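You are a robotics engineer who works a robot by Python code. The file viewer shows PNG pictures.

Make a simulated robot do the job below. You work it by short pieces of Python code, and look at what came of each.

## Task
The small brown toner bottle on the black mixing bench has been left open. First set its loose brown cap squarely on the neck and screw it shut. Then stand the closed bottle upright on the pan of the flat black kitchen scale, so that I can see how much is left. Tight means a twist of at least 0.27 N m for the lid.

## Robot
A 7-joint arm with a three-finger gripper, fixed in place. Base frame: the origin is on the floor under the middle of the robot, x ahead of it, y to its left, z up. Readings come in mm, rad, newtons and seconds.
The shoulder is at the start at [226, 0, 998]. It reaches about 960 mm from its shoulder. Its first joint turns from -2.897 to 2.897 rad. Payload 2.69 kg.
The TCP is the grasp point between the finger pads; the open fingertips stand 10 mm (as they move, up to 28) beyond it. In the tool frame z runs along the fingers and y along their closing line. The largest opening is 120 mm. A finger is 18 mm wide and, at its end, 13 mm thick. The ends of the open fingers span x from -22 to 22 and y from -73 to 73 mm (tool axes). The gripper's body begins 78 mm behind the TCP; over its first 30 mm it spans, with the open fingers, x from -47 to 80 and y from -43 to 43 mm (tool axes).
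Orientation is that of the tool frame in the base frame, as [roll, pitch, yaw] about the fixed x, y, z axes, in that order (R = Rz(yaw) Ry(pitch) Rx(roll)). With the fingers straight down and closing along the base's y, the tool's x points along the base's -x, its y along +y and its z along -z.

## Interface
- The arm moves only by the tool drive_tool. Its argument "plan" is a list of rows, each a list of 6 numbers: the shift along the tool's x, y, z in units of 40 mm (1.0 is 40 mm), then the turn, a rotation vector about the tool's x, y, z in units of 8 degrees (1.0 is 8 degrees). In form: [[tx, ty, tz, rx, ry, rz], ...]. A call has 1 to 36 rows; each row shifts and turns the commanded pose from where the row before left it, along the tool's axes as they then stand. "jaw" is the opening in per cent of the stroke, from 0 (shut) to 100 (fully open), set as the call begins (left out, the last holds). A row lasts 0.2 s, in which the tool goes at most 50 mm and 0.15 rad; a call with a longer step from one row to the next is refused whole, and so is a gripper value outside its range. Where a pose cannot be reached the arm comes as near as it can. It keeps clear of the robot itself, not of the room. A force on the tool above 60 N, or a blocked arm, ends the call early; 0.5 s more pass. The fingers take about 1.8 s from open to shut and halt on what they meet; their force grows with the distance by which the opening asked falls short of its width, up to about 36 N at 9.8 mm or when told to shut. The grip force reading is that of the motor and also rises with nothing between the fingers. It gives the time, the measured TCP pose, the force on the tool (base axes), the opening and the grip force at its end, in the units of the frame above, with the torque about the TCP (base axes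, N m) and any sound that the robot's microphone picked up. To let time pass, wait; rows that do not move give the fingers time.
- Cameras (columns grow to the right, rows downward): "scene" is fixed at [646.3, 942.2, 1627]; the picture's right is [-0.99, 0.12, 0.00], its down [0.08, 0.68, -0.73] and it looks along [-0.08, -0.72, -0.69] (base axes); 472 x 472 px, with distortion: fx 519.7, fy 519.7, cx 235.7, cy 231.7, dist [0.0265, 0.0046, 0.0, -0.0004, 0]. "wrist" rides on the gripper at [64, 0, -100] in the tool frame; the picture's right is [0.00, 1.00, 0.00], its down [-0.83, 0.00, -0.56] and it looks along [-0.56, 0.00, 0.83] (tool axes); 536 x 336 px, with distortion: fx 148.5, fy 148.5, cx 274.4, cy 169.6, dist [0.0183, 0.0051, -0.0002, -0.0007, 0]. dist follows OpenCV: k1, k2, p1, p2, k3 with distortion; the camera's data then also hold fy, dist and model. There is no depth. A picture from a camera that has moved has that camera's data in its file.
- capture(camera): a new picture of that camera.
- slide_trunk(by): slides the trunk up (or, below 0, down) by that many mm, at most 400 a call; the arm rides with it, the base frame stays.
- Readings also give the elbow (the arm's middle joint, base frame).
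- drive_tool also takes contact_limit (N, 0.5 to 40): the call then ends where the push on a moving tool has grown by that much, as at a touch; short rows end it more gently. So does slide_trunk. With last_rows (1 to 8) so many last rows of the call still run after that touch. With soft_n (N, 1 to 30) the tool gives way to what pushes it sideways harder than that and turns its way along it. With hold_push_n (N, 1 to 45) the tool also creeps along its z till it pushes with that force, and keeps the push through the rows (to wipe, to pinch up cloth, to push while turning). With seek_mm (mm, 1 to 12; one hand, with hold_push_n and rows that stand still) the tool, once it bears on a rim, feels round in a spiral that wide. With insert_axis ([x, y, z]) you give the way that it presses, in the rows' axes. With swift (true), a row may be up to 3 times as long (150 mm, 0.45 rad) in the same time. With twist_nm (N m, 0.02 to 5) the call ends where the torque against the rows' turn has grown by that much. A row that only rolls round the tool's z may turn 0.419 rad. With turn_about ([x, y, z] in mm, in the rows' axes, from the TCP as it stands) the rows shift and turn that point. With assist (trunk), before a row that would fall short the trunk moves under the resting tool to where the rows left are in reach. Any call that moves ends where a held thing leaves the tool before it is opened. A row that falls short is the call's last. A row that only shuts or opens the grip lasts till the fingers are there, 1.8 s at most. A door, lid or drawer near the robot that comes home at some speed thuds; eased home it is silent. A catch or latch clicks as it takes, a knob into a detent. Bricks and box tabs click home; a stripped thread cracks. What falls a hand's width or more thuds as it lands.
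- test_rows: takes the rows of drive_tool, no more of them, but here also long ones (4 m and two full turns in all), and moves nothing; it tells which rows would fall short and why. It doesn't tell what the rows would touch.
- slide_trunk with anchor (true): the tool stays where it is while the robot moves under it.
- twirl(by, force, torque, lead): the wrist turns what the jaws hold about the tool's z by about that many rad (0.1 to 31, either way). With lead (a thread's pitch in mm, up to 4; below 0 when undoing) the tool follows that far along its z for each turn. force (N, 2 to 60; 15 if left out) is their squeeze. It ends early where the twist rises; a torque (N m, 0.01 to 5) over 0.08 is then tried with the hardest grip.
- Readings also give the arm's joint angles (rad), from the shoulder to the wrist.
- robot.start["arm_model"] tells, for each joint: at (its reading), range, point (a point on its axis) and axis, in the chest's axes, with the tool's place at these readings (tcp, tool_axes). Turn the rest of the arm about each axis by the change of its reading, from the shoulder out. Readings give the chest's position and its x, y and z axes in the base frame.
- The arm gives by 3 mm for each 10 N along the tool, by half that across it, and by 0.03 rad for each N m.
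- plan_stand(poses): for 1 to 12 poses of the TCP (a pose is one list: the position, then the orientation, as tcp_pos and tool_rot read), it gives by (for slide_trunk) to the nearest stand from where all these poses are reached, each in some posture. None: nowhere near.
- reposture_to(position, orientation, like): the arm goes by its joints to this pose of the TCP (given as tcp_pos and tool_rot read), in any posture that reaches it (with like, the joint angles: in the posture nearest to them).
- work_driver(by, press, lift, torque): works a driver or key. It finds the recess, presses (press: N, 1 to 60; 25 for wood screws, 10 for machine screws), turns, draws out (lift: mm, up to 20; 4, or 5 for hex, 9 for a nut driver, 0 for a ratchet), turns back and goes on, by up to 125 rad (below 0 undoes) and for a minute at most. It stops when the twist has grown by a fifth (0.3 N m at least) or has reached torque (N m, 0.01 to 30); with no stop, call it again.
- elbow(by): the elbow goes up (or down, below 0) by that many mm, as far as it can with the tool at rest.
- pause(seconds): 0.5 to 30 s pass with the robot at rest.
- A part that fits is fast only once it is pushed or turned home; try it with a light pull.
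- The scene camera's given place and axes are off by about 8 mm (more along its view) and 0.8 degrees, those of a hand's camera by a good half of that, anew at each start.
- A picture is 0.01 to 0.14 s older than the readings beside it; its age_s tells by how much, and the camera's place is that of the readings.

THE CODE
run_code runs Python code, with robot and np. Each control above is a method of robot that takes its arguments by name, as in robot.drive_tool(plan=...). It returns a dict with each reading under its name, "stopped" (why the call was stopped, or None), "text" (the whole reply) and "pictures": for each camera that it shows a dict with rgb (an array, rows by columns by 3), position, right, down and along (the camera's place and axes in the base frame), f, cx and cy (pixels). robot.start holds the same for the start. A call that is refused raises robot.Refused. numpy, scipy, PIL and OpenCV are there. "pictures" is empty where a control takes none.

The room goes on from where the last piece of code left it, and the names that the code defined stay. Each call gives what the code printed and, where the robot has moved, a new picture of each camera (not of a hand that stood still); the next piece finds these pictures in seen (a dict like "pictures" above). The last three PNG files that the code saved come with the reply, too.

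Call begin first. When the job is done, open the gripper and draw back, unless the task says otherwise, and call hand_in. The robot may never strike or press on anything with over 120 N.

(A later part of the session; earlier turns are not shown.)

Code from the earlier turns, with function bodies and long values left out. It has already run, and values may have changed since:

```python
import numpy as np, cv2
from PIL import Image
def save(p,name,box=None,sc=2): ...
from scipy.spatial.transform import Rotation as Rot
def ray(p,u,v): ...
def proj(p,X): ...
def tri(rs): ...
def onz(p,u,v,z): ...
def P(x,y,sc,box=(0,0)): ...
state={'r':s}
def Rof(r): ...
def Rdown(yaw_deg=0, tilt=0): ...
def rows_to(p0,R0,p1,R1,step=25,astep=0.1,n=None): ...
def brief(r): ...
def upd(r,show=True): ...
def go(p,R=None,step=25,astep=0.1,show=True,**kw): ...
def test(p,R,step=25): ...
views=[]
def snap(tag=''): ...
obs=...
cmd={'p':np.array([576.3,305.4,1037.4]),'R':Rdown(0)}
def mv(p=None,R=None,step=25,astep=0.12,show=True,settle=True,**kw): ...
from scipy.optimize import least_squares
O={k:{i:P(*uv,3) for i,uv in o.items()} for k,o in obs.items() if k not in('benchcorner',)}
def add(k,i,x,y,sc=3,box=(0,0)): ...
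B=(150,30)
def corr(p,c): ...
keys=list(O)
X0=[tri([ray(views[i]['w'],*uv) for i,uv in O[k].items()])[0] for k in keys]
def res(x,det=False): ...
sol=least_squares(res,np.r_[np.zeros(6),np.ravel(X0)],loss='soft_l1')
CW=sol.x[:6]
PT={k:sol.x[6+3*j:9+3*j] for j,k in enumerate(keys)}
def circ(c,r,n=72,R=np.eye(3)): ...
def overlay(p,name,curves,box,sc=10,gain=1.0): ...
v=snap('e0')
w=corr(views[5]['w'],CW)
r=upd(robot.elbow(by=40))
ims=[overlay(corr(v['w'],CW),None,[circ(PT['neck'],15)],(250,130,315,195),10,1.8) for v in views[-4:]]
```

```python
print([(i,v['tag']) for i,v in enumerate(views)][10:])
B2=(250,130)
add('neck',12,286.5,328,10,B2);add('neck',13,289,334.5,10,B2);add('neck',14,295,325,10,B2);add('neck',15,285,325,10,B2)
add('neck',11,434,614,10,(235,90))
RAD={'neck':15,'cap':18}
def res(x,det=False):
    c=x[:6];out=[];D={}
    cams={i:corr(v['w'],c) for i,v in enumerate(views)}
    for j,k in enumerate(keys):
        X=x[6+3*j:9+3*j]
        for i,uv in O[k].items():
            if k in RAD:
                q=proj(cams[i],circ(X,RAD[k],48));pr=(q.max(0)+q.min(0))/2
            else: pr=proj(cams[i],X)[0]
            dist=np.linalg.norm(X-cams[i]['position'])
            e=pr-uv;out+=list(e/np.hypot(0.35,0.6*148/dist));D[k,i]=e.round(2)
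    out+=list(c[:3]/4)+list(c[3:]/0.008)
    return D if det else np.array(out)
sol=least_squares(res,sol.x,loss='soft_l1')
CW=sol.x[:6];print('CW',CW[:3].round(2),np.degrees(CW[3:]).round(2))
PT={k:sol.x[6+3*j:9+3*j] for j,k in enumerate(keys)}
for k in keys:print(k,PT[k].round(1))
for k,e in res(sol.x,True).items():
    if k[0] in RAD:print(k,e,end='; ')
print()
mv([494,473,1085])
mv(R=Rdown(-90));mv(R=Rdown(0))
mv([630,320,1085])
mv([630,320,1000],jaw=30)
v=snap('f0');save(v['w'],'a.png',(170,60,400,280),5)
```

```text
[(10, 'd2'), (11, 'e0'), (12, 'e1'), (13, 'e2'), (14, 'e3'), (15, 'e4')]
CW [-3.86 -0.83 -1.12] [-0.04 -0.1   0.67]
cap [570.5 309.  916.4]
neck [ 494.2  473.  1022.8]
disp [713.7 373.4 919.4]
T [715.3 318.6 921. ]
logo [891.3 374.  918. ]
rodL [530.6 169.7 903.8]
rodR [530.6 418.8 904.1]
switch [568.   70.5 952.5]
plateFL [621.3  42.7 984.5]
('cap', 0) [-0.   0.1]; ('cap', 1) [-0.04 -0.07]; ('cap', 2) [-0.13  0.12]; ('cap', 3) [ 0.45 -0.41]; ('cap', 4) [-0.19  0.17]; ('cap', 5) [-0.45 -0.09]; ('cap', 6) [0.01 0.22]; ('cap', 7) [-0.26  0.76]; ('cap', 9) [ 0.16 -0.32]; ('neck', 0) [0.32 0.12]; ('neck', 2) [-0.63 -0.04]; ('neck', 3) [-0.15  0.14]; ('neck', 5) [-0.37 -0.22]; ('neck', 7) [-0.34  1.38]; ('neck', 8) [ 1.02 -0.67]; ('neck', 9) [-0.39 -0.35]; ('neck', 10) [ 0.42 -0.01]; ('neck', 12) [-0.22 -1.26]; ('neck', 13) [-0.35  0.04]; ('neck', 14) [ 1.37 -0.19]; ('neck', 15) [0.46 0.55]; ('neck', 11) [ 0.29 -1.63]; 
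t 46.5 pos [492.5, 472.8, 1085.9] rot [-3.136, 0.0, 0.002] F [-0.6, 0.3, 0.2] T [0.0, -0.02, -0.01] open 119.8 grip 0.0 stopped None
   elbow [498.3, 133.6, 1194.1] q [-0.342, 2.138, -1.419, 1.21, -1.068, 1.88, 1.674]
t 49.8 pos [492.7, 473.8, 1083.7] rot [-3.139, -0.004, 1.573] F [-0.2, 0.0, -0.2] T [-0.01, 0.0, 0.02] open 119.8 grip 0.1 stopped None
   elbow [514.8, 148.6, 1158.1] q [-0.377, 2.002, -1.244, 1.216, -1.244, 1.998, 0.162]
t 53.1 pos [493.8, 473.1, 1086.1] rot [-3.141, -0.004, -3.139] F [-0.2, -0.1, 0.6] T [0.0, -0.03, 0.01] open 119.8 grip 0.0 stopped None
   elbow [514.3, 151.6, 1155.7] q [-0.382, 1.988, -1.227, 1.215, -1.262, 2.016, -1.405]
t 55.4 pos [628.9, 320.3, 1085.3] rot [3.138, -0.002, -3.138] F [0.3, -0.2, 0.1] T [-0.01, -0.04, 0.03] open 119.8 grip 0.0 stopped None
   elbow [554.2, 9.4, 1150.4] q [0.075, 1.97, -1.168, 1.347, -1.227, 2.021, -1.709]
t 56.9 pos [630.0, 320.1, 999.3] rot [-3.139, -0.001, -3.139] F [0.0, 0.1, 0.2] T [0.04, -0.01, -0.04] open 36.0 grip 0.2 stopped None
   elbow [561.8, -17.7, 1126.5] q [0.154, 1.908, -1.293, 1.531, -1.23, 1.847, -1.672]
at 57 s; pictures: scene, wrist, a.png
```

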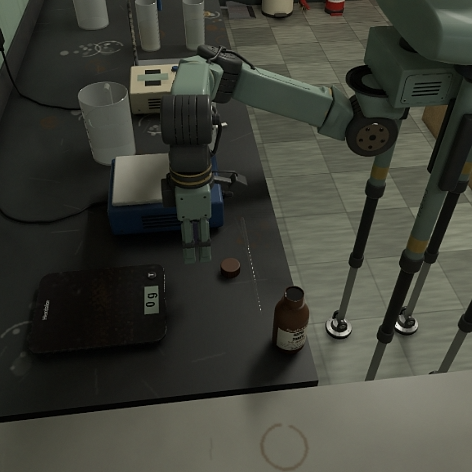

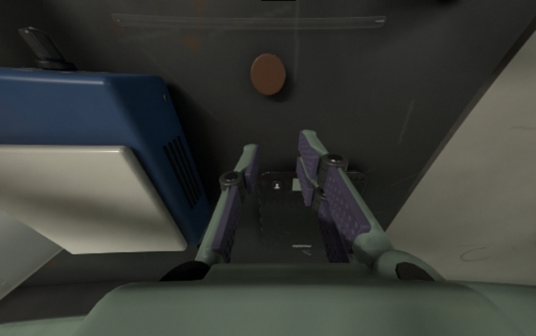

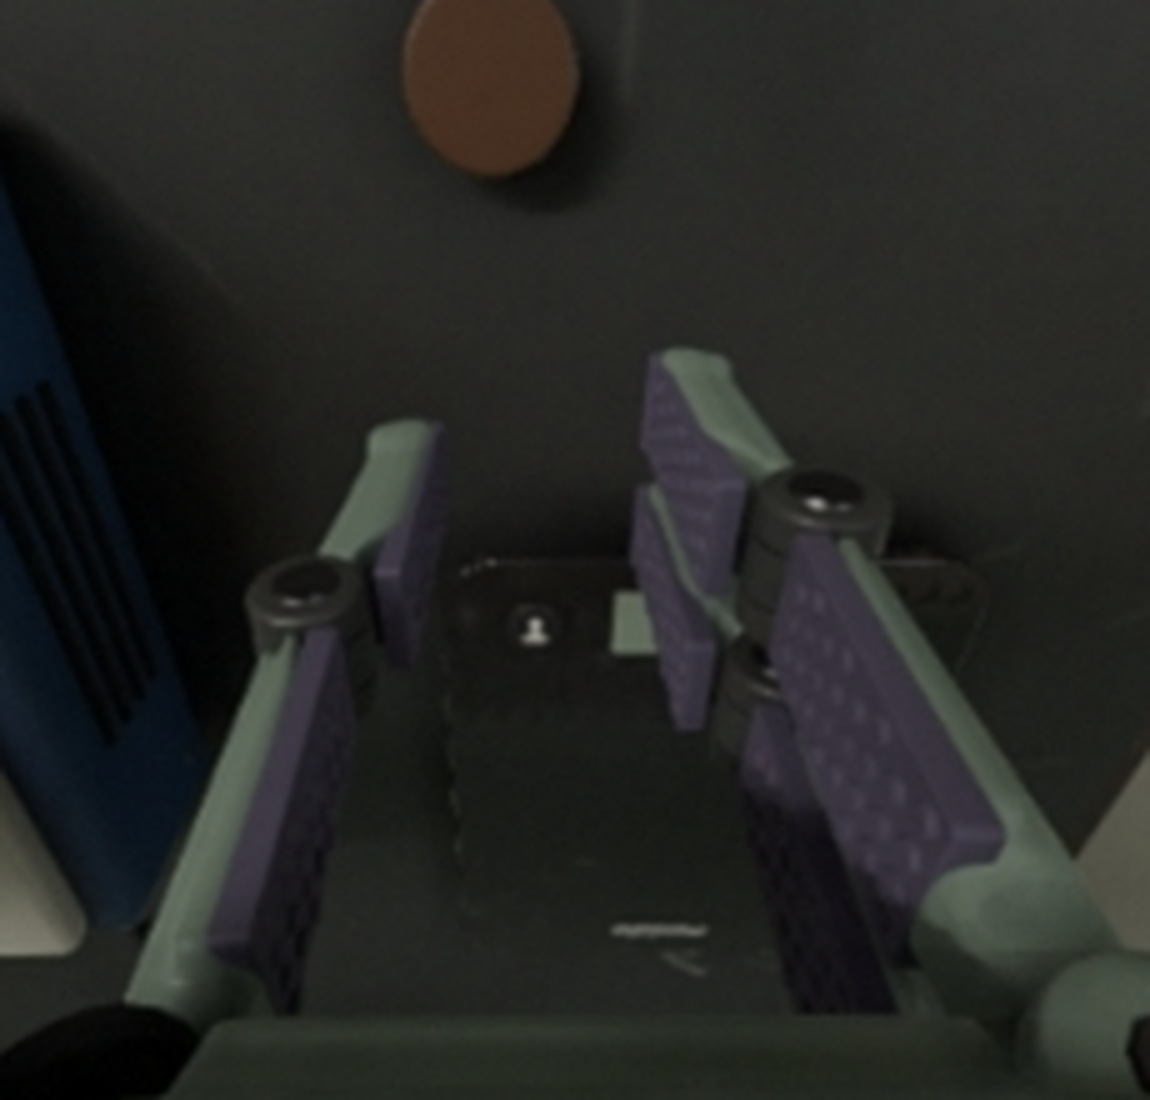

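```python
r=upd(robot.elbow(by=60));print(r['elbow'],r['joint angles'])
mv([630,320,945])
print(state['r']['text'])
v=snap('f1');save(v['s'],'a.png',(80,0,400,320),3.5)
```

```text
t 57.8 pos [629.8, 319.9, 999.5] rot [-3.139, -0.001, -3.141] F [0.5, -0.5, 0.5] T [0.03, -0.03, -0.01] open 36.0 grip 0.0 stopped None
[539.4, -27.0, 1176.1] [0.192, 2.087, -1.468, 1.531, -1.056, 1.681, -1.749]
t 58.9 pos [628.5, 322.7, 945.5] rot [-3.139, -0.001, -3.139] F [0.4, 0.4, -0.1] T [-0.01, 0.03, -0.02] open 36.0 grip 0.1 stopped None
   elbow [563.6, -29.6, 1132.1] q [0.19, 1.929, -1.436, 1.621, -1.204, 1.681, -1.667]
time: 58.9
tcp_pos: [628.5, 322.7, 945.5]
tool_rot: [-3.139, -0.001, -3.139]
ft_force: [0.4, 0.4, -0.1]
mean force: [-0.04, 0.13, -0.89]
ft_torque: [-0.01, 0.03, -0.02]
opening: 36.0
grip_force: 0.1
joint angles: [0.19, 1.929, -1.436, 1.621, -1.204, 1.681, -1.667]
elbow: [563.6, -29.6, 1132.1]
joints allow a turn about the tool's z of: [4.712, -1.396]
trunk travel left (down, up): [-575.0, 38.0]
chest position: [125.7, 0.5, 999.1]
chest axes: [[1.0, 0.0, 0.0001], [0.0, 1.0, 0.0], [-0.0001, 0.0, 1.0]]
at 59 s; pictures: scene, wrist, a.png
```

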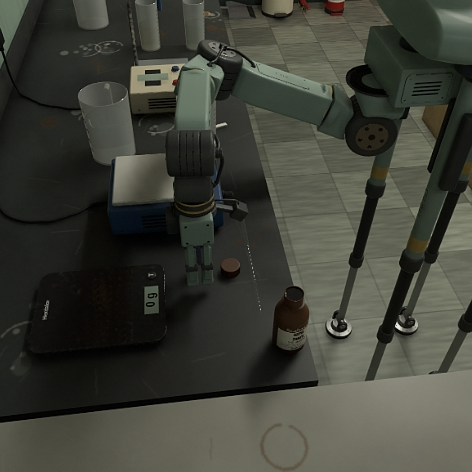

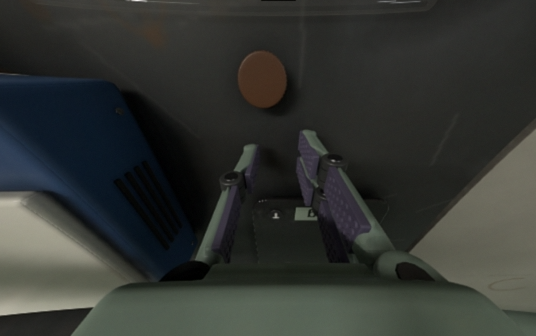

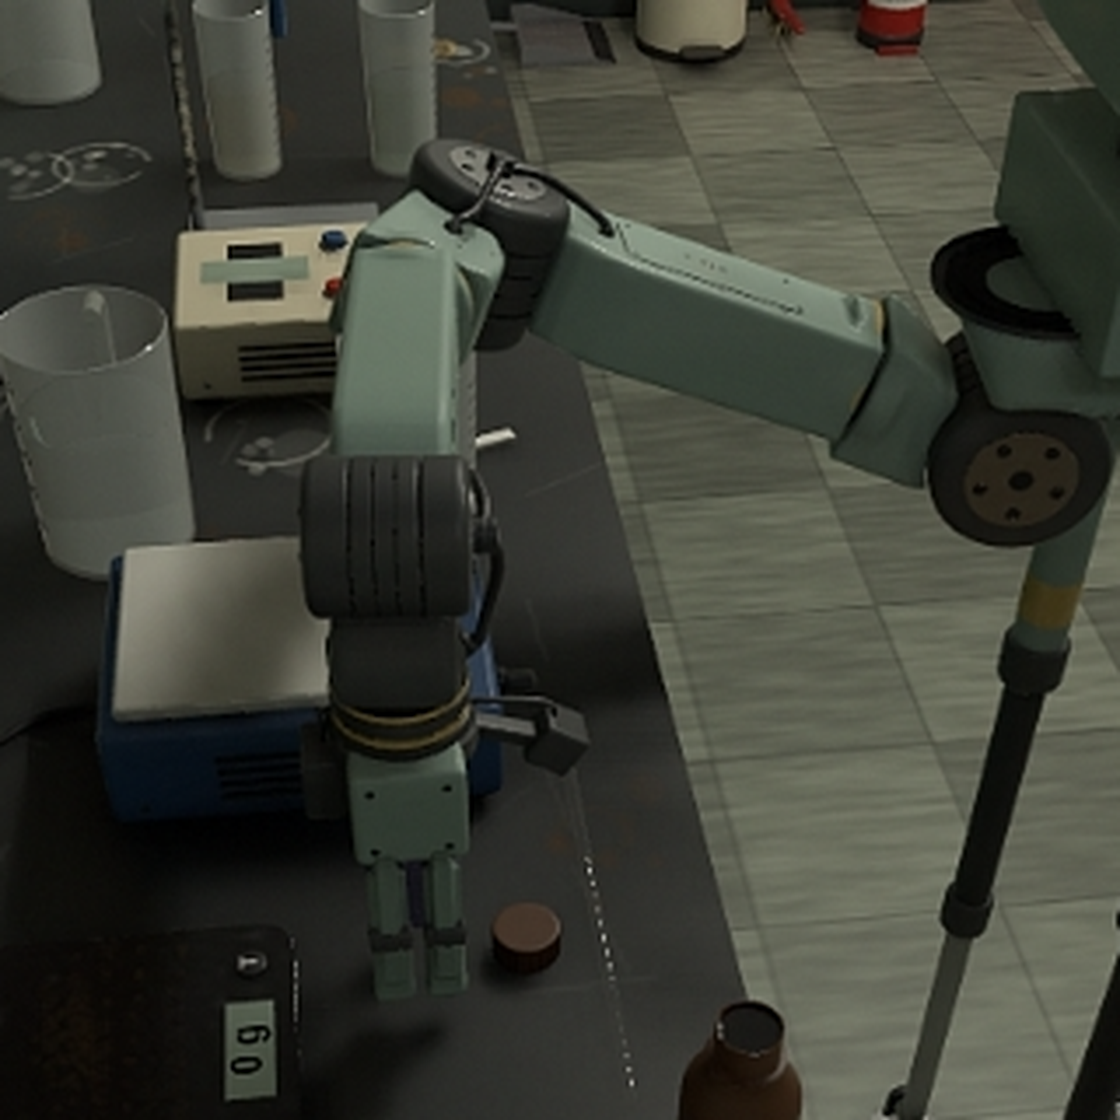

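```python
r=upd(robot.elbow(by=55));print(r['elbow'],r['joint angles'])
r=mv([630,320,918],step=1.5,settle=False,contact_limit=3)
print(r['text'])
r=upd(robot.pause(seconds=0.6));print(r.get('mean force'))
```

```text
t 59.8 pos [627.7, 321.8, 945.3] rot [-3.139, 0.001, -3.139] F [-0.4, 0.4, 0.2] T [-0.01, 0.03, 0.02] open 36.0 grip 0.0 stopped None
[536.7, -24.7, 1179.5] [0.199, 2.108, -1.6, 1.62, -1.037, 1.522, -1.745]
t 63.0 pos [629.3, 321.1, 928.4] rot [-3.141, -0.001, -3.139] F [-0.7, 0.9, 0.0] T [-0.02, 0.02, -0.04] open 36.0 grip 0.2 stopped stopped in row 14: the force on the tool changed by as much as was asked; the commanded pose now lies on the row's line, as far along as the tool got
   elbow [560.5, -31.0, 1131.2] q [0.201, 1.939, -1.482, 1.644, -1.197, 1.628, -1.676]
time: 63.0
tcp_pos: [629.3, 321.1, 928.4]
tool_rot: [-3.141, -0.001, -3.139]
ft_force: [-0.7, 0.9, 0.0]
ft_torque: [-0.02, 0.02, -0.04]
opening: 36.0
grip_force: 0.2
joint angles: [0.201, 1.939, -1.482, 1.644, -1.197, 1.628, -1.676]
elbow: [560.5, -31.0, 1131.2]
joints allow a turn about the tool's z of: [4.712, -1.396]
trunk travel left (down, up): [-575.0, 38.0]
chest position: [125.6, -0.4, 997.7]
chest axes: [[1.0, 0.0, 0.0], [0.0, 1.0, 0.0], [0.0, 0.0, 1.0]]
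stopped in row 14: the force on the tool changed by as much as was asked; the commanded pose now lies on the row's line, as far along as the tool got
t 63.6 pos [629.3, 321.1, 928.4] rot [-3.139, -0.001, -3.139] F [-0.2, 1.0, 0.6] T [-0.04, 0.01, 0.01] open 36.0 grip 0.1 stopped None
[0.34, 0.01, 0.55]
at 64 s; pictures: scene, wrist
```

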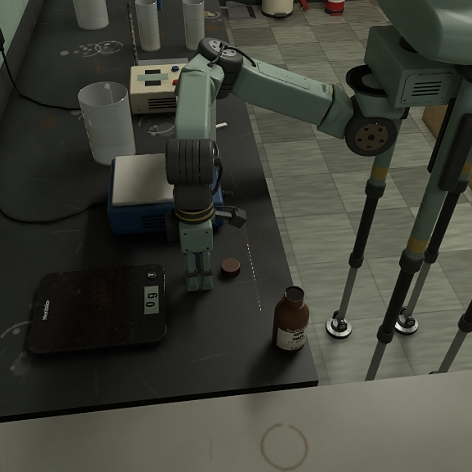

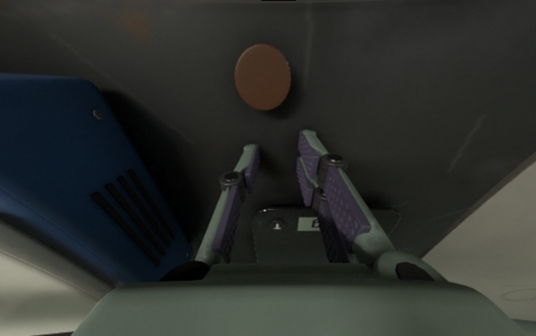

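```python
mv([630,320,965])
mv([570.5,309,965],Rdown(0),jaw=45)
v=snap('g0')
mv([570.5,309,932],step=6,contact_limit=4)
r=upd(robot.pause(seconds=0.5))
v=snap('g1')
w=corr(v['w'],CW)
tc=v['pos']+v['R']@np.array([0,0,v['pos'][2]-916.4])
overlay(w,'a.png',[circ(PT['cap'],18.5),circ(tc,18.5)],(230,110,340,210),10,1.6)
```

```text
t 64.5 pos [629.9, 319.7, 965.6] rot [-3.139, -0.001, -3.139] F [0.0, -0.8, -0.5] T [-0.03, 0.03, 0.04] open 36.0 grip 0.0 stopped None
   elbow [556.0, -30.0, 1146.0] q [0.197, 1.981, -1.438, 1.595, -1.155, 1.684, -1.693]
t 65.5 pos [571.3, 308.0, 961.3] rot [-3.141, 0.001, -3.141] F [-0.7, 0.3, 0.6] T [0.0, 0.04, -0.03] open 53.9 grip 0.1 stopped None
   elbow [552.9, -48.5, 1141.6] q [0.251, 1.951, -1.342, 1.799, -1.148, 1.693, -1.525]
t 67.4 pos [570.0, 307.4, 931.6] rot [-3.139, -0.001, -3.139] F [0.1, -0.5, -0.1] T [0.05, -0.02, -0.05] open 53.9 grip 0.0 stopped None
   elbow [562.7, -50.1, 1125.3] q [0.253, 1.913, -1.386, 1.843, -1.19, 1.649, -1.51]
t 67.9 pos [570.0, 307.4, 931.7] rot [-3.139, -0.001, -3.139] F [0.3, -0.4, -0.4] T [0.02, 0.01, -0.02] open 53.9 grip 0.0 stopped None
at 68 s; pictures: scene, wrist, a.png
```

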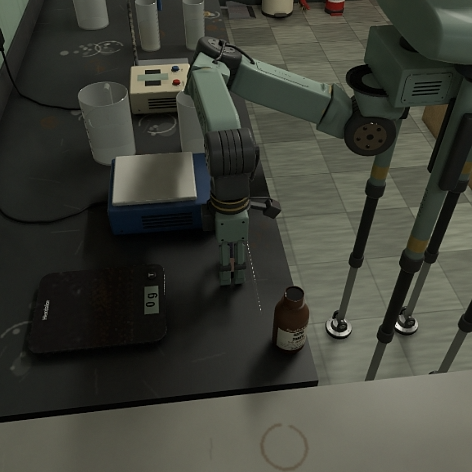

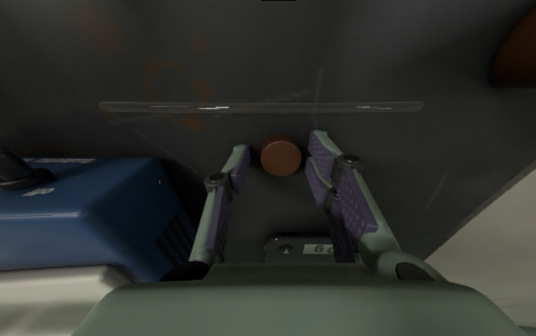

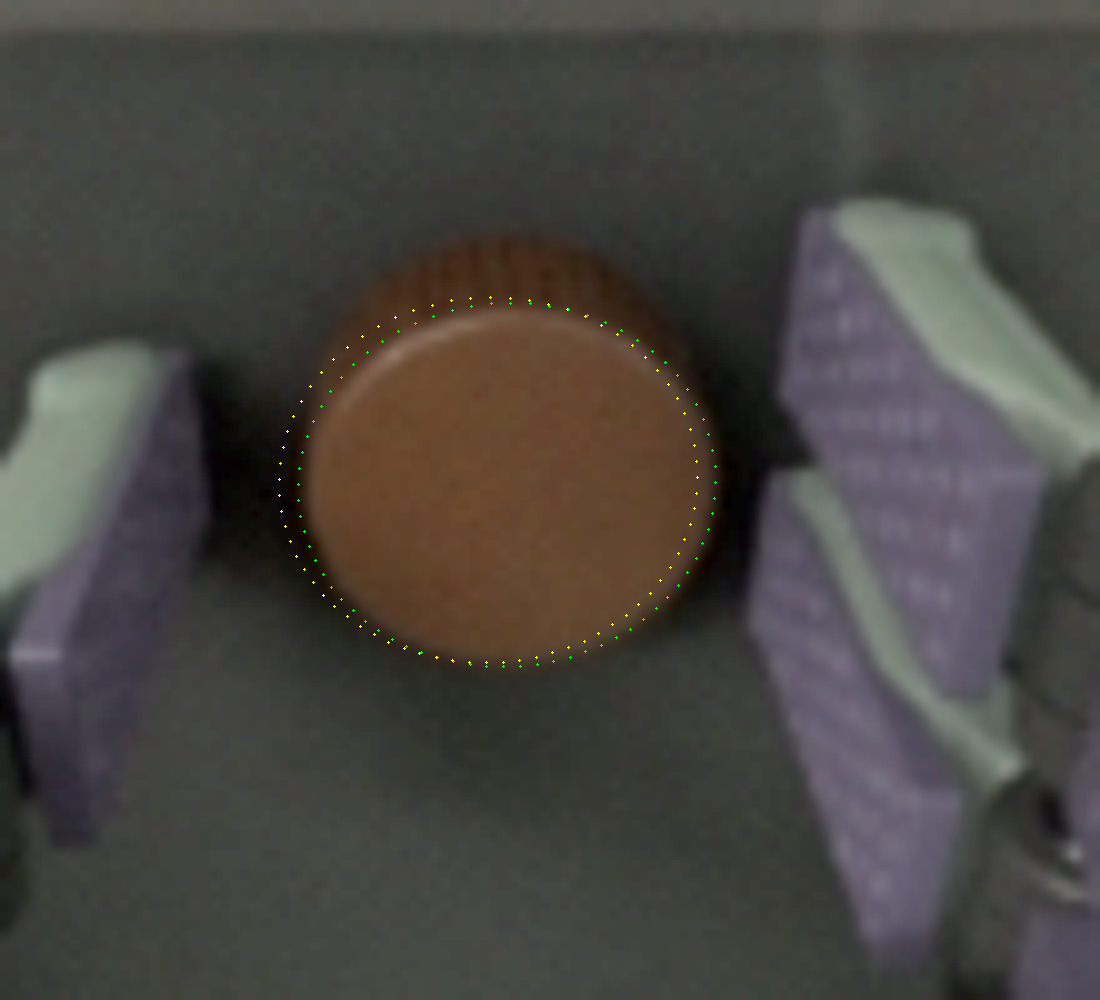

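```python
mv(cmd['p']+[0.8,1.7,-1.0],step=1)
v=snap('g2')
w=corr(v['w'],CW)
tc=v['pos']+v['R']@np.array([0,0,v['pos'][2]-916.4])
overlay(w,'a.png',[circ(PT['cap'],18.5),circ(tc,18.5)],(230,110,340,210),10,1.6)
```

```text
t 69.0 pos [570.2, 309.8, 930.6] rot [-3.139, -0.001, -3.139] F [0.3, 0.1, -0.2] T [0.01, -0.01, 0.02] open 53.9 grip 0.0 stopped None
   elbow [560.5, -48.3, 1125.5] q [0.248, 1.913, -1.389, 1.838, -1.192, 1.648, -1.508]
at 69 s; pictures: scene, wrist, a.png
```

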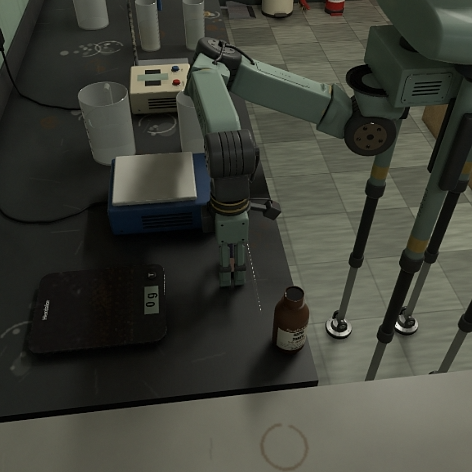

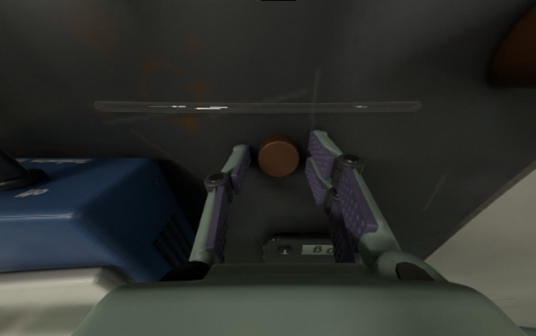

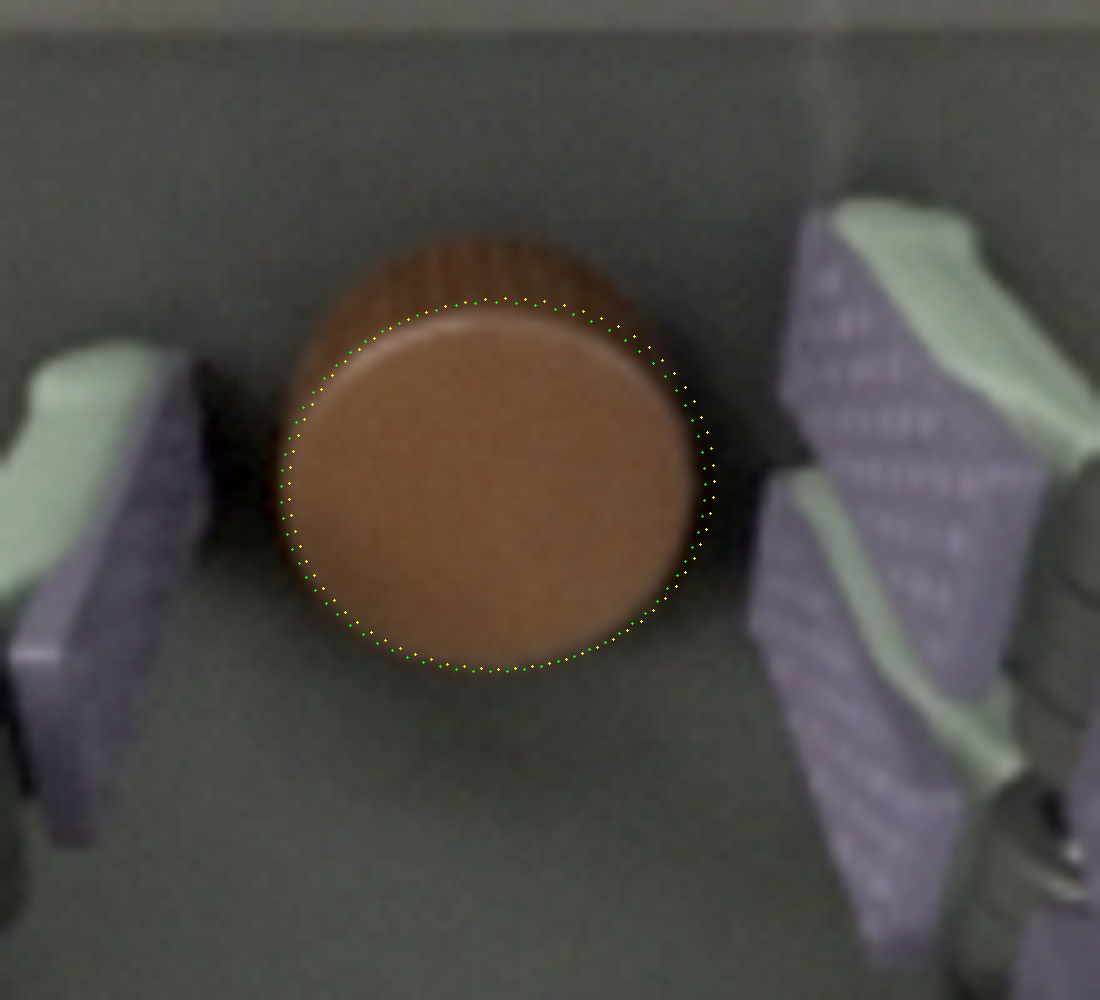

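```python
r=upd(robot.drive_tool(plan=[[0]*6]*3,jaw=34))
r=upd(robot.drive_tool(plan=[[0]*6]*4,jaw=0));print(r['text'])
v=snap('g3')
w=corr(v['w'],CW)
tc=v['pos']+v['R']@np.array([0,0,14.2])
overlay(w,'a.png',[circ(PT['cap'],18.5),circ(tc,18.5)],(230,110,340,210),10,1.6)
```

```text
t 70.0 pos [570.2, 309.8, 930.6] rot [3.135, 0.001, -3.139] F [0.9, -0.4, 0.3] T [0.02, -0.01, 0.03] open 41.2 grip 0.1 stopped None
t 71.6 pos [570.3, 309.7, 930.6] rot [3.135, 0.003, -3.139] F [-0.1, -0.1, -0.2] T [-0.02, -0.01, 0.0] open 34.7 grip 36.0 stopped None
time: 71.6
tcp_pos: [570.3, 309.7, 930.6]
tool_rot: [3.135, 0.003, -3.139]
ft_force: [-0.1, -0.1, -0.2]
mean force: [0.15, -0.01, 0.08]
ft_torque: [-0.02, -0.01, 0.0]
opening: 34.7
grip_force: 36.0
joint angles: [0.253, 1.909, -1.386, 1.843, -1.196, 1.641, -1.508]
elbow: [560.3, -51.1, 1124.6]
joints allow a turn about the tool's z of: [4.538, -1.571]
trunk travel left (down, up): [-575.0, 38.0]
chest position: [124.7, 0.2, 998.7]
chest axes: [[1.0, 0.0, 0.0], [0.0, 1.0, 0.0], [0.0, 0.0, 1.0]]
at 72 s; pictures: scene, wrist, a.png
```

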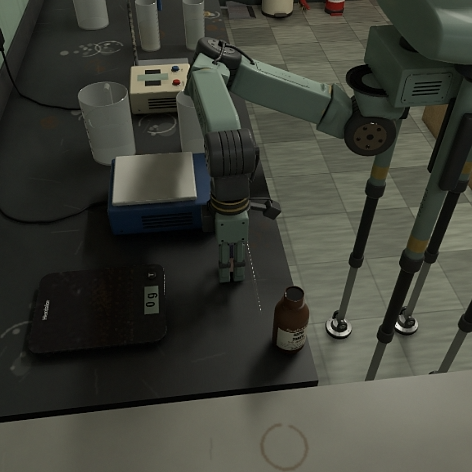

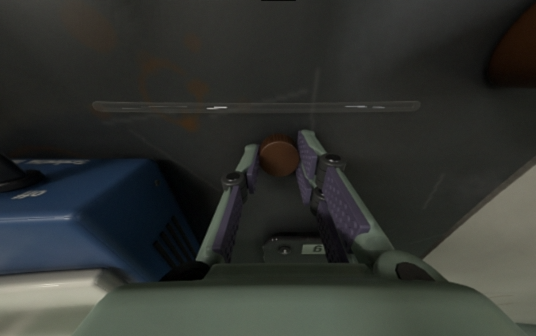

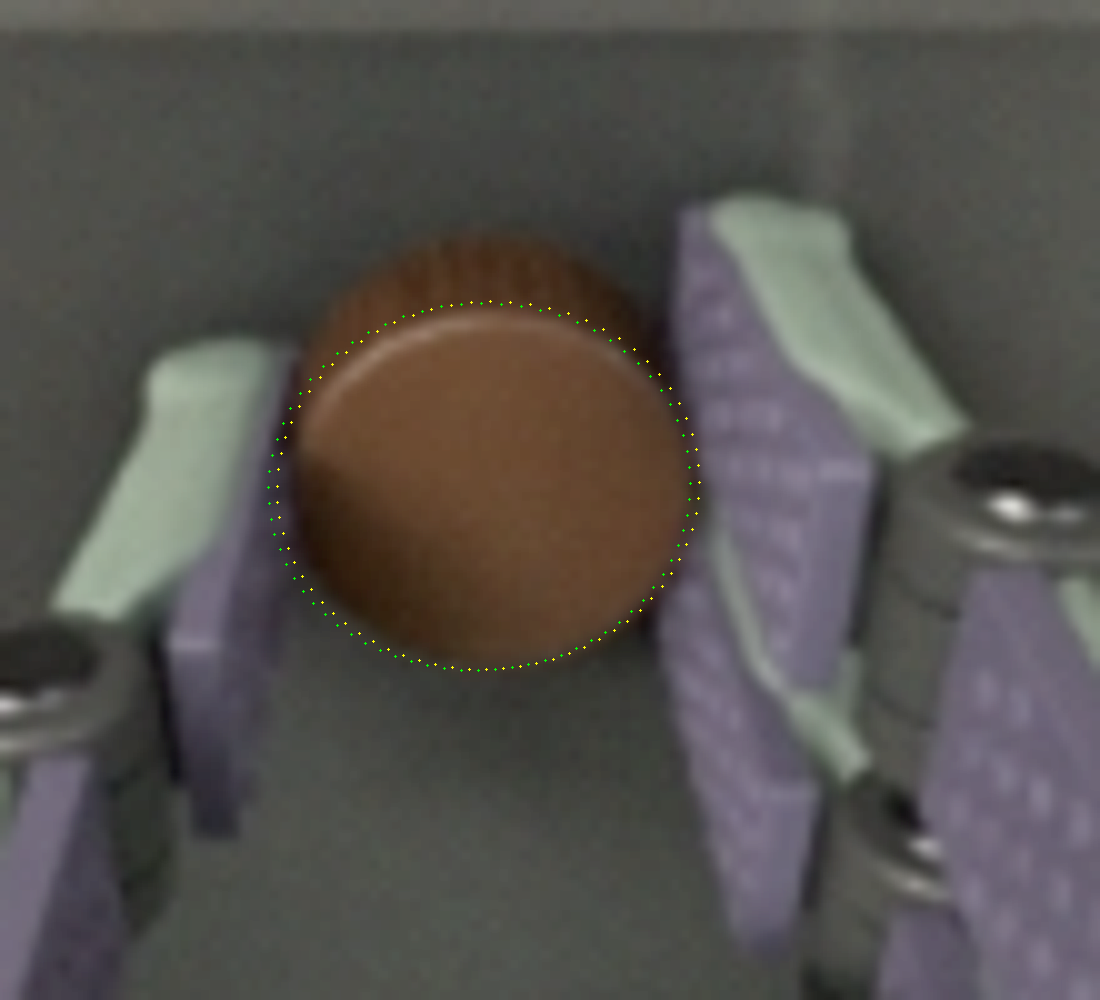

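```python
mv(cmd['p']+[0,0,25],step=8)
mv([571,310,1090])
mv(R=Rdown(70))
mv([494.2,473,1090])
mv([494.2,473,1066],step=6,contact_limit=3)
r=upd(robot.pause(seconds=0.6));print(r['text'])
v=snap('h0')
def tool_circ(v,z,rad,xy=(0,0)): return circ(v['pos']+v['R']@np.array([xy[0],xy[1],z]),rad,R=v['R'])
w=corr(v['w'],CW);N=PT['neck']
overlay(w,'a.png',[tool_circ(v,14.2,18.5),circ(N,15),circ([N[0],N[1],1005],17.3),circ([N[0],N[1],982],26)],(230,90,330,190),10,1.6)
save(v['s'],'b.png',(240,230,350,360),8)
```

```text
t 72.9 pos [571.9, 310.5, 954.7] rot [3.135, 0.001, -3.139] F [1.0, 0.3, 0.7] T [0.02, -0.01, 0.01] open 34.7 grip 36.3 stopped None
   elbow [557.8, -49.5, 1133.8] q [0.25, 1.937, -1.349, 1.806, -1.161, 1.679, -1.522]
t 74.6 pos [570.7, 309.2, 1087.5] rot [3.14, 0.0, -3.139] F [-0.5, 0.3, -0.7] T [0.01, 0.0, -0.02] open 34.7 grip 35.8 stopped None
   elbow [531.4, -26.3, 1189.9] q [0.188, 2.096, -1.208, 1.543, -1.023, 1.897, -1.6]
t 77.3 pos [571.4, 310.7, 1088.8] rot [3.137, 0.001, -1.921] F [-0.1, -0.3, -0.8] T [0.0, 0.0, -0.01] open 34.7 grip 35.4 stopped None
   elbow [550.0, -9.7, 1156.3] q [0.124, 1.976, -1.096, 1.531, -1.136, 2.018, -2.754]
t 79.5 pos [495.5, 473.6, 1091.1] rot [3.137, 0.003, -1.923] F [0.1, 0.3, 0.1] T [-0.01, 0.02, -0.01] open 34.7 grip 35.9 stopped None
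   elbow [504.5, 149.9, 1172.2] q [-0.375, 2.046, -1.29, 1.187, -1.199, 1.977, -2.649]
t 81.0 pos [496.1, 472.7, 1065.2] rot [3.137, 0.002, -1.923] F [0.5, -0.2, 0.4] T [-0.03, 0.0, 0.01] open 34.7 grip 35.7 stopped None
   elbow [517.1, 137.2, 1160.1] q [-0.34, 2.007, -1.293, 1.269, -1.208, 1.939, -2.62]
t 81.6 pos [496.0, 472.8, 1065.3] rot [3.137, 0.002, -1.923] F [-0.3, -0.6, 0.3] T [-0.01, -0.01, -0.01] open 34.7 grip 35.6 stopped None
time: 81.6
tcp_pos: [496.0, 472.8, 1065.3]
tool_rot: [3.137, 0.002, -1.923]
ft_force: [-0.3, -0.6, 0.3]
mean force: [-0.19, -0.37, -0.23]
ft_torque: [-0.01, -0.01, -0.01]
opening: 34.7
grip_force: 35.6
joint angles: [-0.34, 2.007, -1.293, 1.267, -1.206, 1.939, -2.62]
elbow: [517.5, 140.2, 1158.6]
trunk travel left (down, up): [-575.0, 38.0]
chest position: [125.1, 0.5, 998.2]
chest axes: [[1.0, 0.0, 0.0], [0.0, 1.0, 0.0], [0.0, 0.0, 1.0]]
at 82 s; pictures: scene, wrist, a.png, b.png
```

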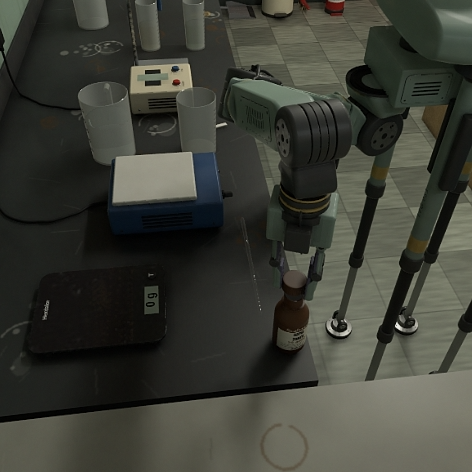

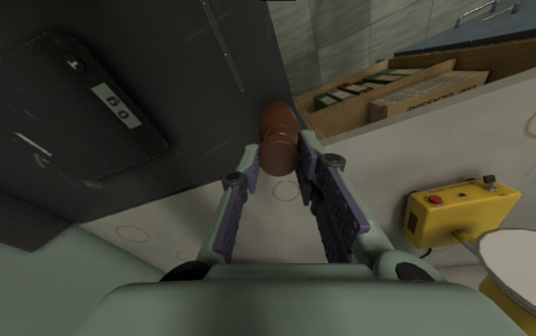

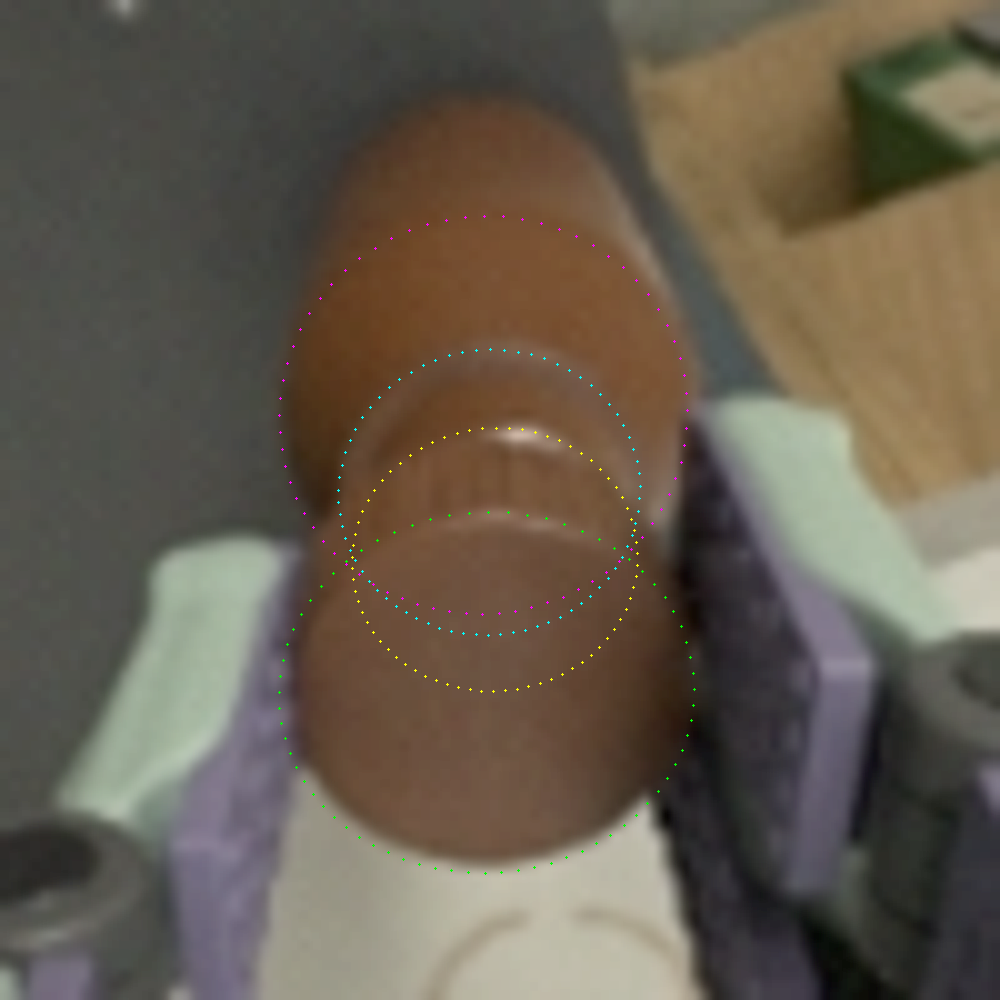

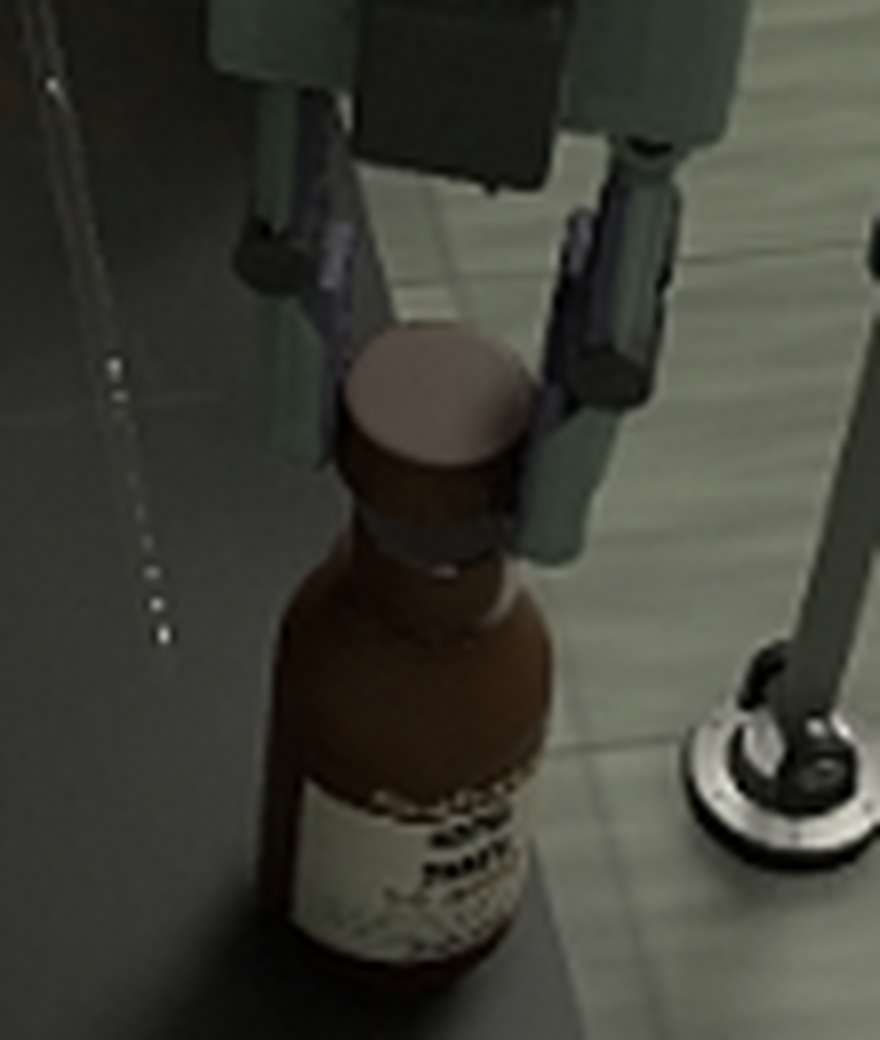

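```python
def servo(target,tol=0.5,n=3,z=True,**kw):
    for i in range(n):
        e=np.array(target)-np.array(state['r']['tcp_pos'])
        if not z:e[2]=0
        if np.linalg.norm(e)<tol:break
        mv(cmd['p']+e*0.9,step=2,**kw)
def look(tag,capz=14.2):
    v=snap(tag);w=corr(v['w'],CW)
    overlay(w,'a.png',[tool_circ(v,capz,18.5),circ(N,15),circ([N[0],N[1],1005],17.3),circ([N[0],N[1],982],26)],(230,90,330,190),10,1.6)
    overlay(v['s'],'b.png',[],(255,255,335,360),10,1.8)
    return v
mv(cmd['p']+[-1.8,0.2,-8],step=2,contact_limit=3)
servo([494.1,473,1057],contact_limit=3)
v=look('h1')
```

```text
t 83.2 pos [493.2, 473.0, 1057.2] rot [3.137, 0.002, -1.923] F [-0.8, -0.4, 0.0] T [0.01, 0.03, 0.0] open 34.7 grip 36.3 stopped None
   elbow [517.8, 142.6, 1157.7] q [-0.333, 2.007, -1.311, 1.29, -1.197, 1.916, -2.613]
t 84.0 pos [493.2, 473.0, 1057.3] rot [3.137, 0.002, -1.923] F [0.0, -0.4, 0.1] T [0.03, -0.02, 0.01] open 34.7 grip 35.8 stopped None
   elbow [517.8, 142.6, 1157.7] q [-0.333, 2.007, -1.309, 1.29, -1.197, 1.916, -2.613]
t 84.8 pos [494.0, 472.1, 1056.9] rot [3.137, 0.002, -1.923] F [0.1, -0.5, 0.5] T [0.0, 0.02, 0.0] open 34.7 grip 35.5 stopped None
   elbow [521.4, 136.8, 1160.0] q [-0.332, 2.005, -1.311, 1.29, -1.199, 1.915, -2.615]
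t 85.6 pos [493.8, 472.6, 1056.1] rot [3.137, 0.002, -1.923] F [0.3, 0.3, 0.1] T [-0.03, 0.01, 0.02] open 34.7 grip 36.0 stopped None
   elbow [523.4, 136.0, 1158.1] q [-0.333, 2.005, -1.312, 1.285, -1.201, 1.915, -2.618]
at 86 s; pictures: scene, wrist, a.png, b.png
```

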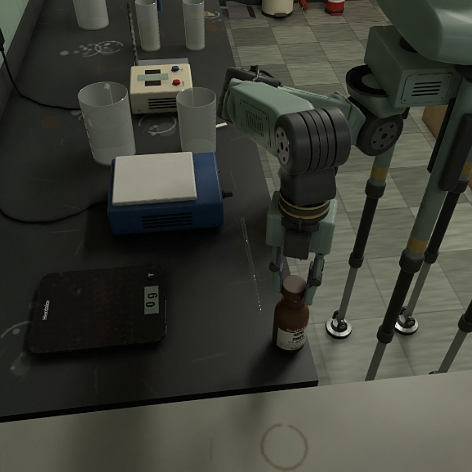

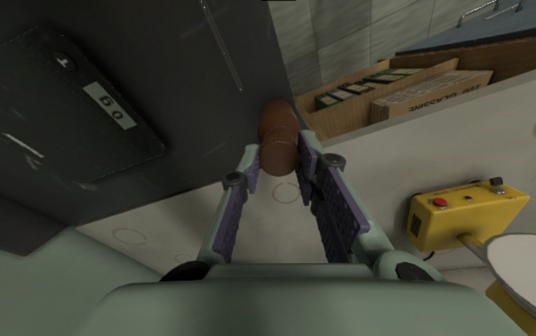

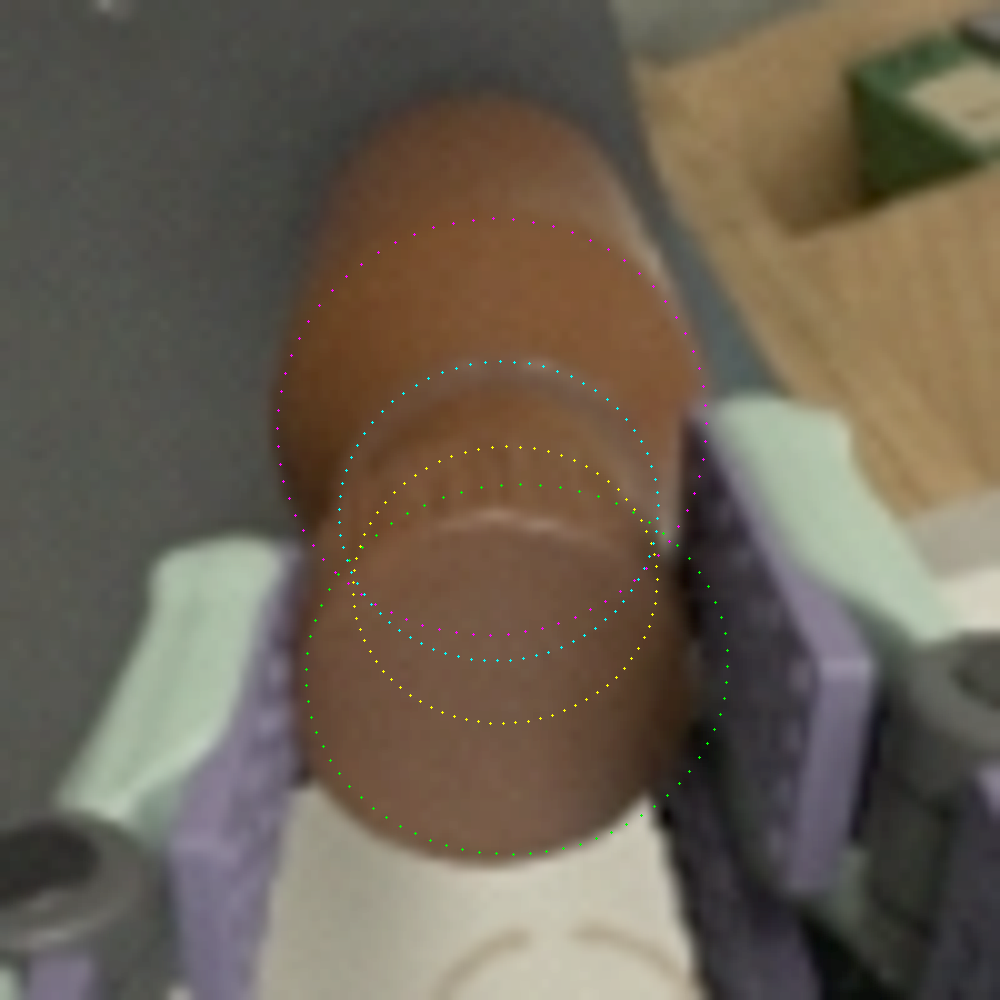

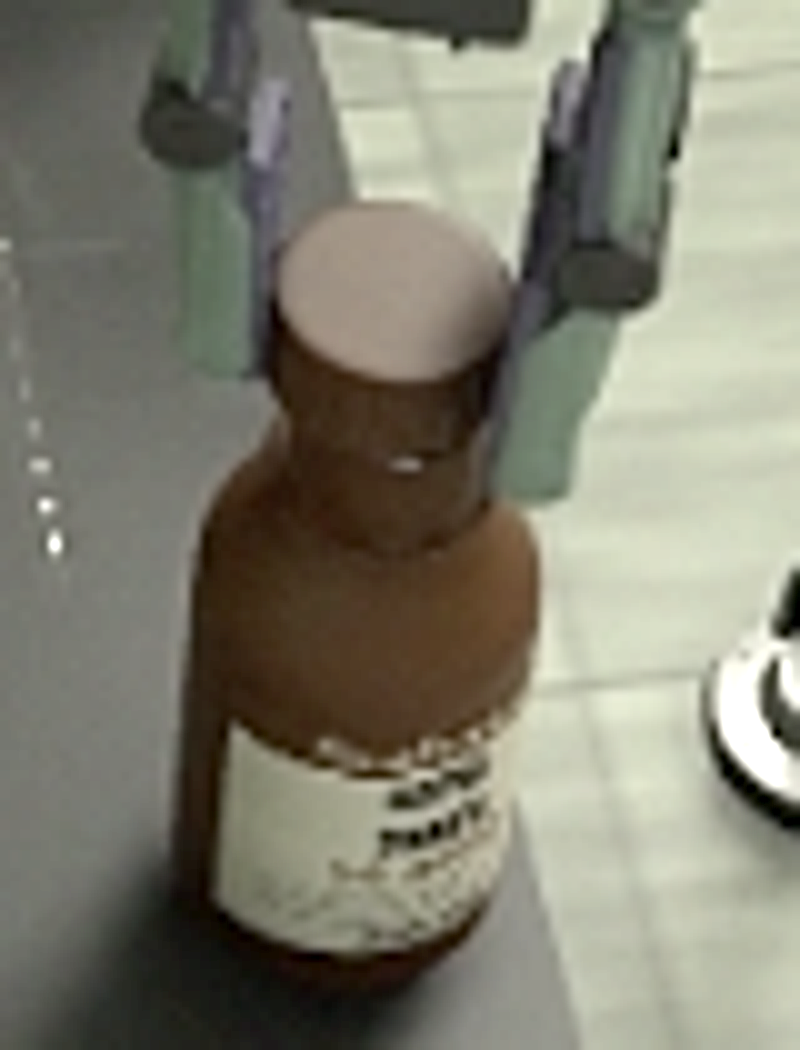

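```python
def camR(p):
    Rc=np.stack([p['right'],p['down'],p['along']],1);U,_,Vt=np.linalg.svd(Rc);return U@Vt
ms=np.array([v['R'].T@(v['w']['position']-v['pos']) for v in views]);print(ms.round(1))
rs=[Rot.from_matrix(v['R'].T@camR(v['w'])) for v in views]
Mt=np.median(ms,0);MR=Rot.concatenate(rs).mean().as_matrix();print(Mt,MR.round(4))
def tool_from(p):
    R=camR(p)@MR.T;return p['position']-R@Mt,R
print(tool_from(views[-1]['w'])[0],views[-1]['pos'])
r=upd(robot.pause(seconds=1.0));print(r['elbow'],r['chest position'])
c=robot.capture(camera='wrist');print(tool_from(c['pictures']['wrist'])[0])
r=upd(robot.pause(seconds=1.0));print(r['elbow'],r['chest position'])
c=robot.capture(camera='wrist');print(tool_from(c['pictures']['wrist'])[0])
print(cmd['p'])
```

```text
[[ 6.280e+01 -1.000e+00 -9.880e+01]
 [ 6.230e+01 -1.400e+00 -9.900e+01]
 [ 6.460e+01 -4.000e-01 -1.003e+02]
 [ 6.270e+01 -2.600e+00 -9.920e+01]
 [ 6.370e+01 -9.000e-01 -9.900e+01]
 [ 6.560e+01 -1.000e-01 -9.910e+01]
 [ 6.330e+01 -3.000e-01 -9.940e+01]
 [ 6.560e+01  9.000e-01 -1.002e+02]
 [ 6.460e+01 -3.000e-01 -9.920e+01]
 [ 6.390e+01  1.900e+00 -9.880e+01]
 [ 6.380e+01 -2.200e+00 -1.002e+02]
 [ 6.180e+01 -2.000e+00 -1.013e+02]
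 [ 6.330e+01 -9.000e-01 -1.007e+02]
 [ 6.490e+01 -1.100e+00 -9.920e+01]
 [ 6.490e+01 -6.000e-01 -9.980e+01]
 [ 6.480e+01 -9.000e-01 -9.890e+01]
 [ 6.350e+01 -2.400e+00 -9.990e+01]
 [ 6.360e+01 -1.200e+00 -9.850e+01]
 [ 6.380e+01 -1.400e+00 -1.009e+02]
 [ 6.430e+01  1.000e-01 -9.900e+01]
 [ 6.370e+01 -1.000e+00 -9.810e+01]
 [ 6.380e+01  1.000e-01 -9.890e+01]
 [ 6.550e+01  3.000e-01 -1.005e+02]
 [ 6.300e+01 -2.000e+00 -9.960e+01]]
[ 63.80259898  -0.92595355 -99.21754797] [[ 4.700e-03 -8.313e-01 -5.558e-01]
 [ 1.000e+00  3.700e-03  2.900e-03]
 [-3.000e-04 -5.558e-01  8.313e-01]]
[ 495.36533434  472.91414637 1056.55435077] [ 493.8  472.6 1056.1]
t 86.6 pos [493.8, 472.6, 1056.2] rot [3.137, 0.002, -1.923] F [0.5, 0.5, 0.7] T [0.0, 0.01, 0.01] open 34.7 grip 35.8 stopped None
[523.4, 136.0, 1158.1] [125.1, 0.5, 998.4]
[ 495.3713232   472.92036447 1056.65942409]
t 87.6 pos [493.8, 472.6, 1056.2] rot [3.137, 0.002, -1.923] F [-0.2, 0.1, -0.7] T [-0.02, -0.01, -0.02] open 34.7 grip 35.8 stopped None
[523.4, 136.0, 1158.1] [125.1, 0.5, 998.4]
[ 495.36562475  472.92091792 1056.55855009]
[ 494.11  474.01 1057.64]
at 88 s; pictures: scene, wrist
```

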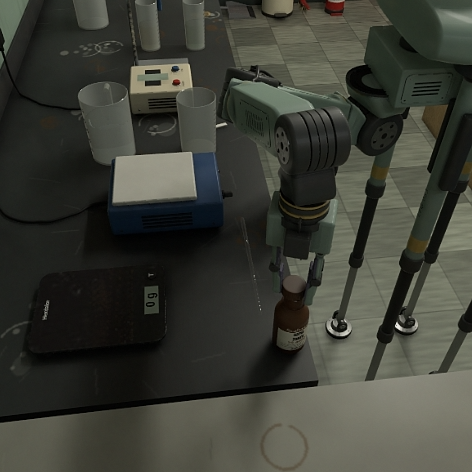

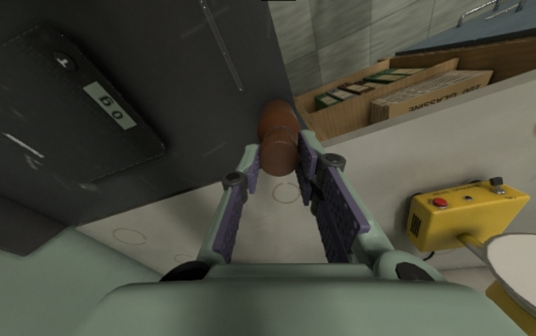

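```python
def toolcam(p):
    q=dict(p);q['position']=Mt.copy();q['right'],q['down'],q['along']=MR.T
    return corr(q,CW)
def look(tag,capz=14.2,tz=None,off=(0,0)):
    v=snap(tag);w=toolcam(v['w'])
    tz=tz or (tool_from(v['w'])[0][2]+v['pos'][2])/2
    overlay(w,'a.png',[circ([0,0,capz],18.3),circ([*off,tz-1022.8],15),circ([*off,tz-1005],17.3),circ([*off,tz-982],26),circ([*off,tz-905],26)],(230,90,330,190),10,1.6)
    overlay(v['s'],'b.png',[],(255,255,335,360),10,1.8)
    print('tool from cam',tool_from(v['w'])[0].round(1))
    return v
v=look('h2')
ims=[]
for i in (12,13,14,15):
    u=views[i];ims.append(overlay(corr(u['w'],CW),None,[circ(N,15),circ([N[0],N[1],1005],17.3),circ([N[0],N[1],982],26),circ([N[0],N[1],905],26)],(240,95,320,185),7,1.8))
Image.fromarray(np.vstack([np.hstack(ims[:2]),np.hstack(ims[2:])])).save('c.png')
```

```text
tool from cam [ 495.4  472.9 1056.6]
at 88 s; pictures: a.png, b.png, c.png
```

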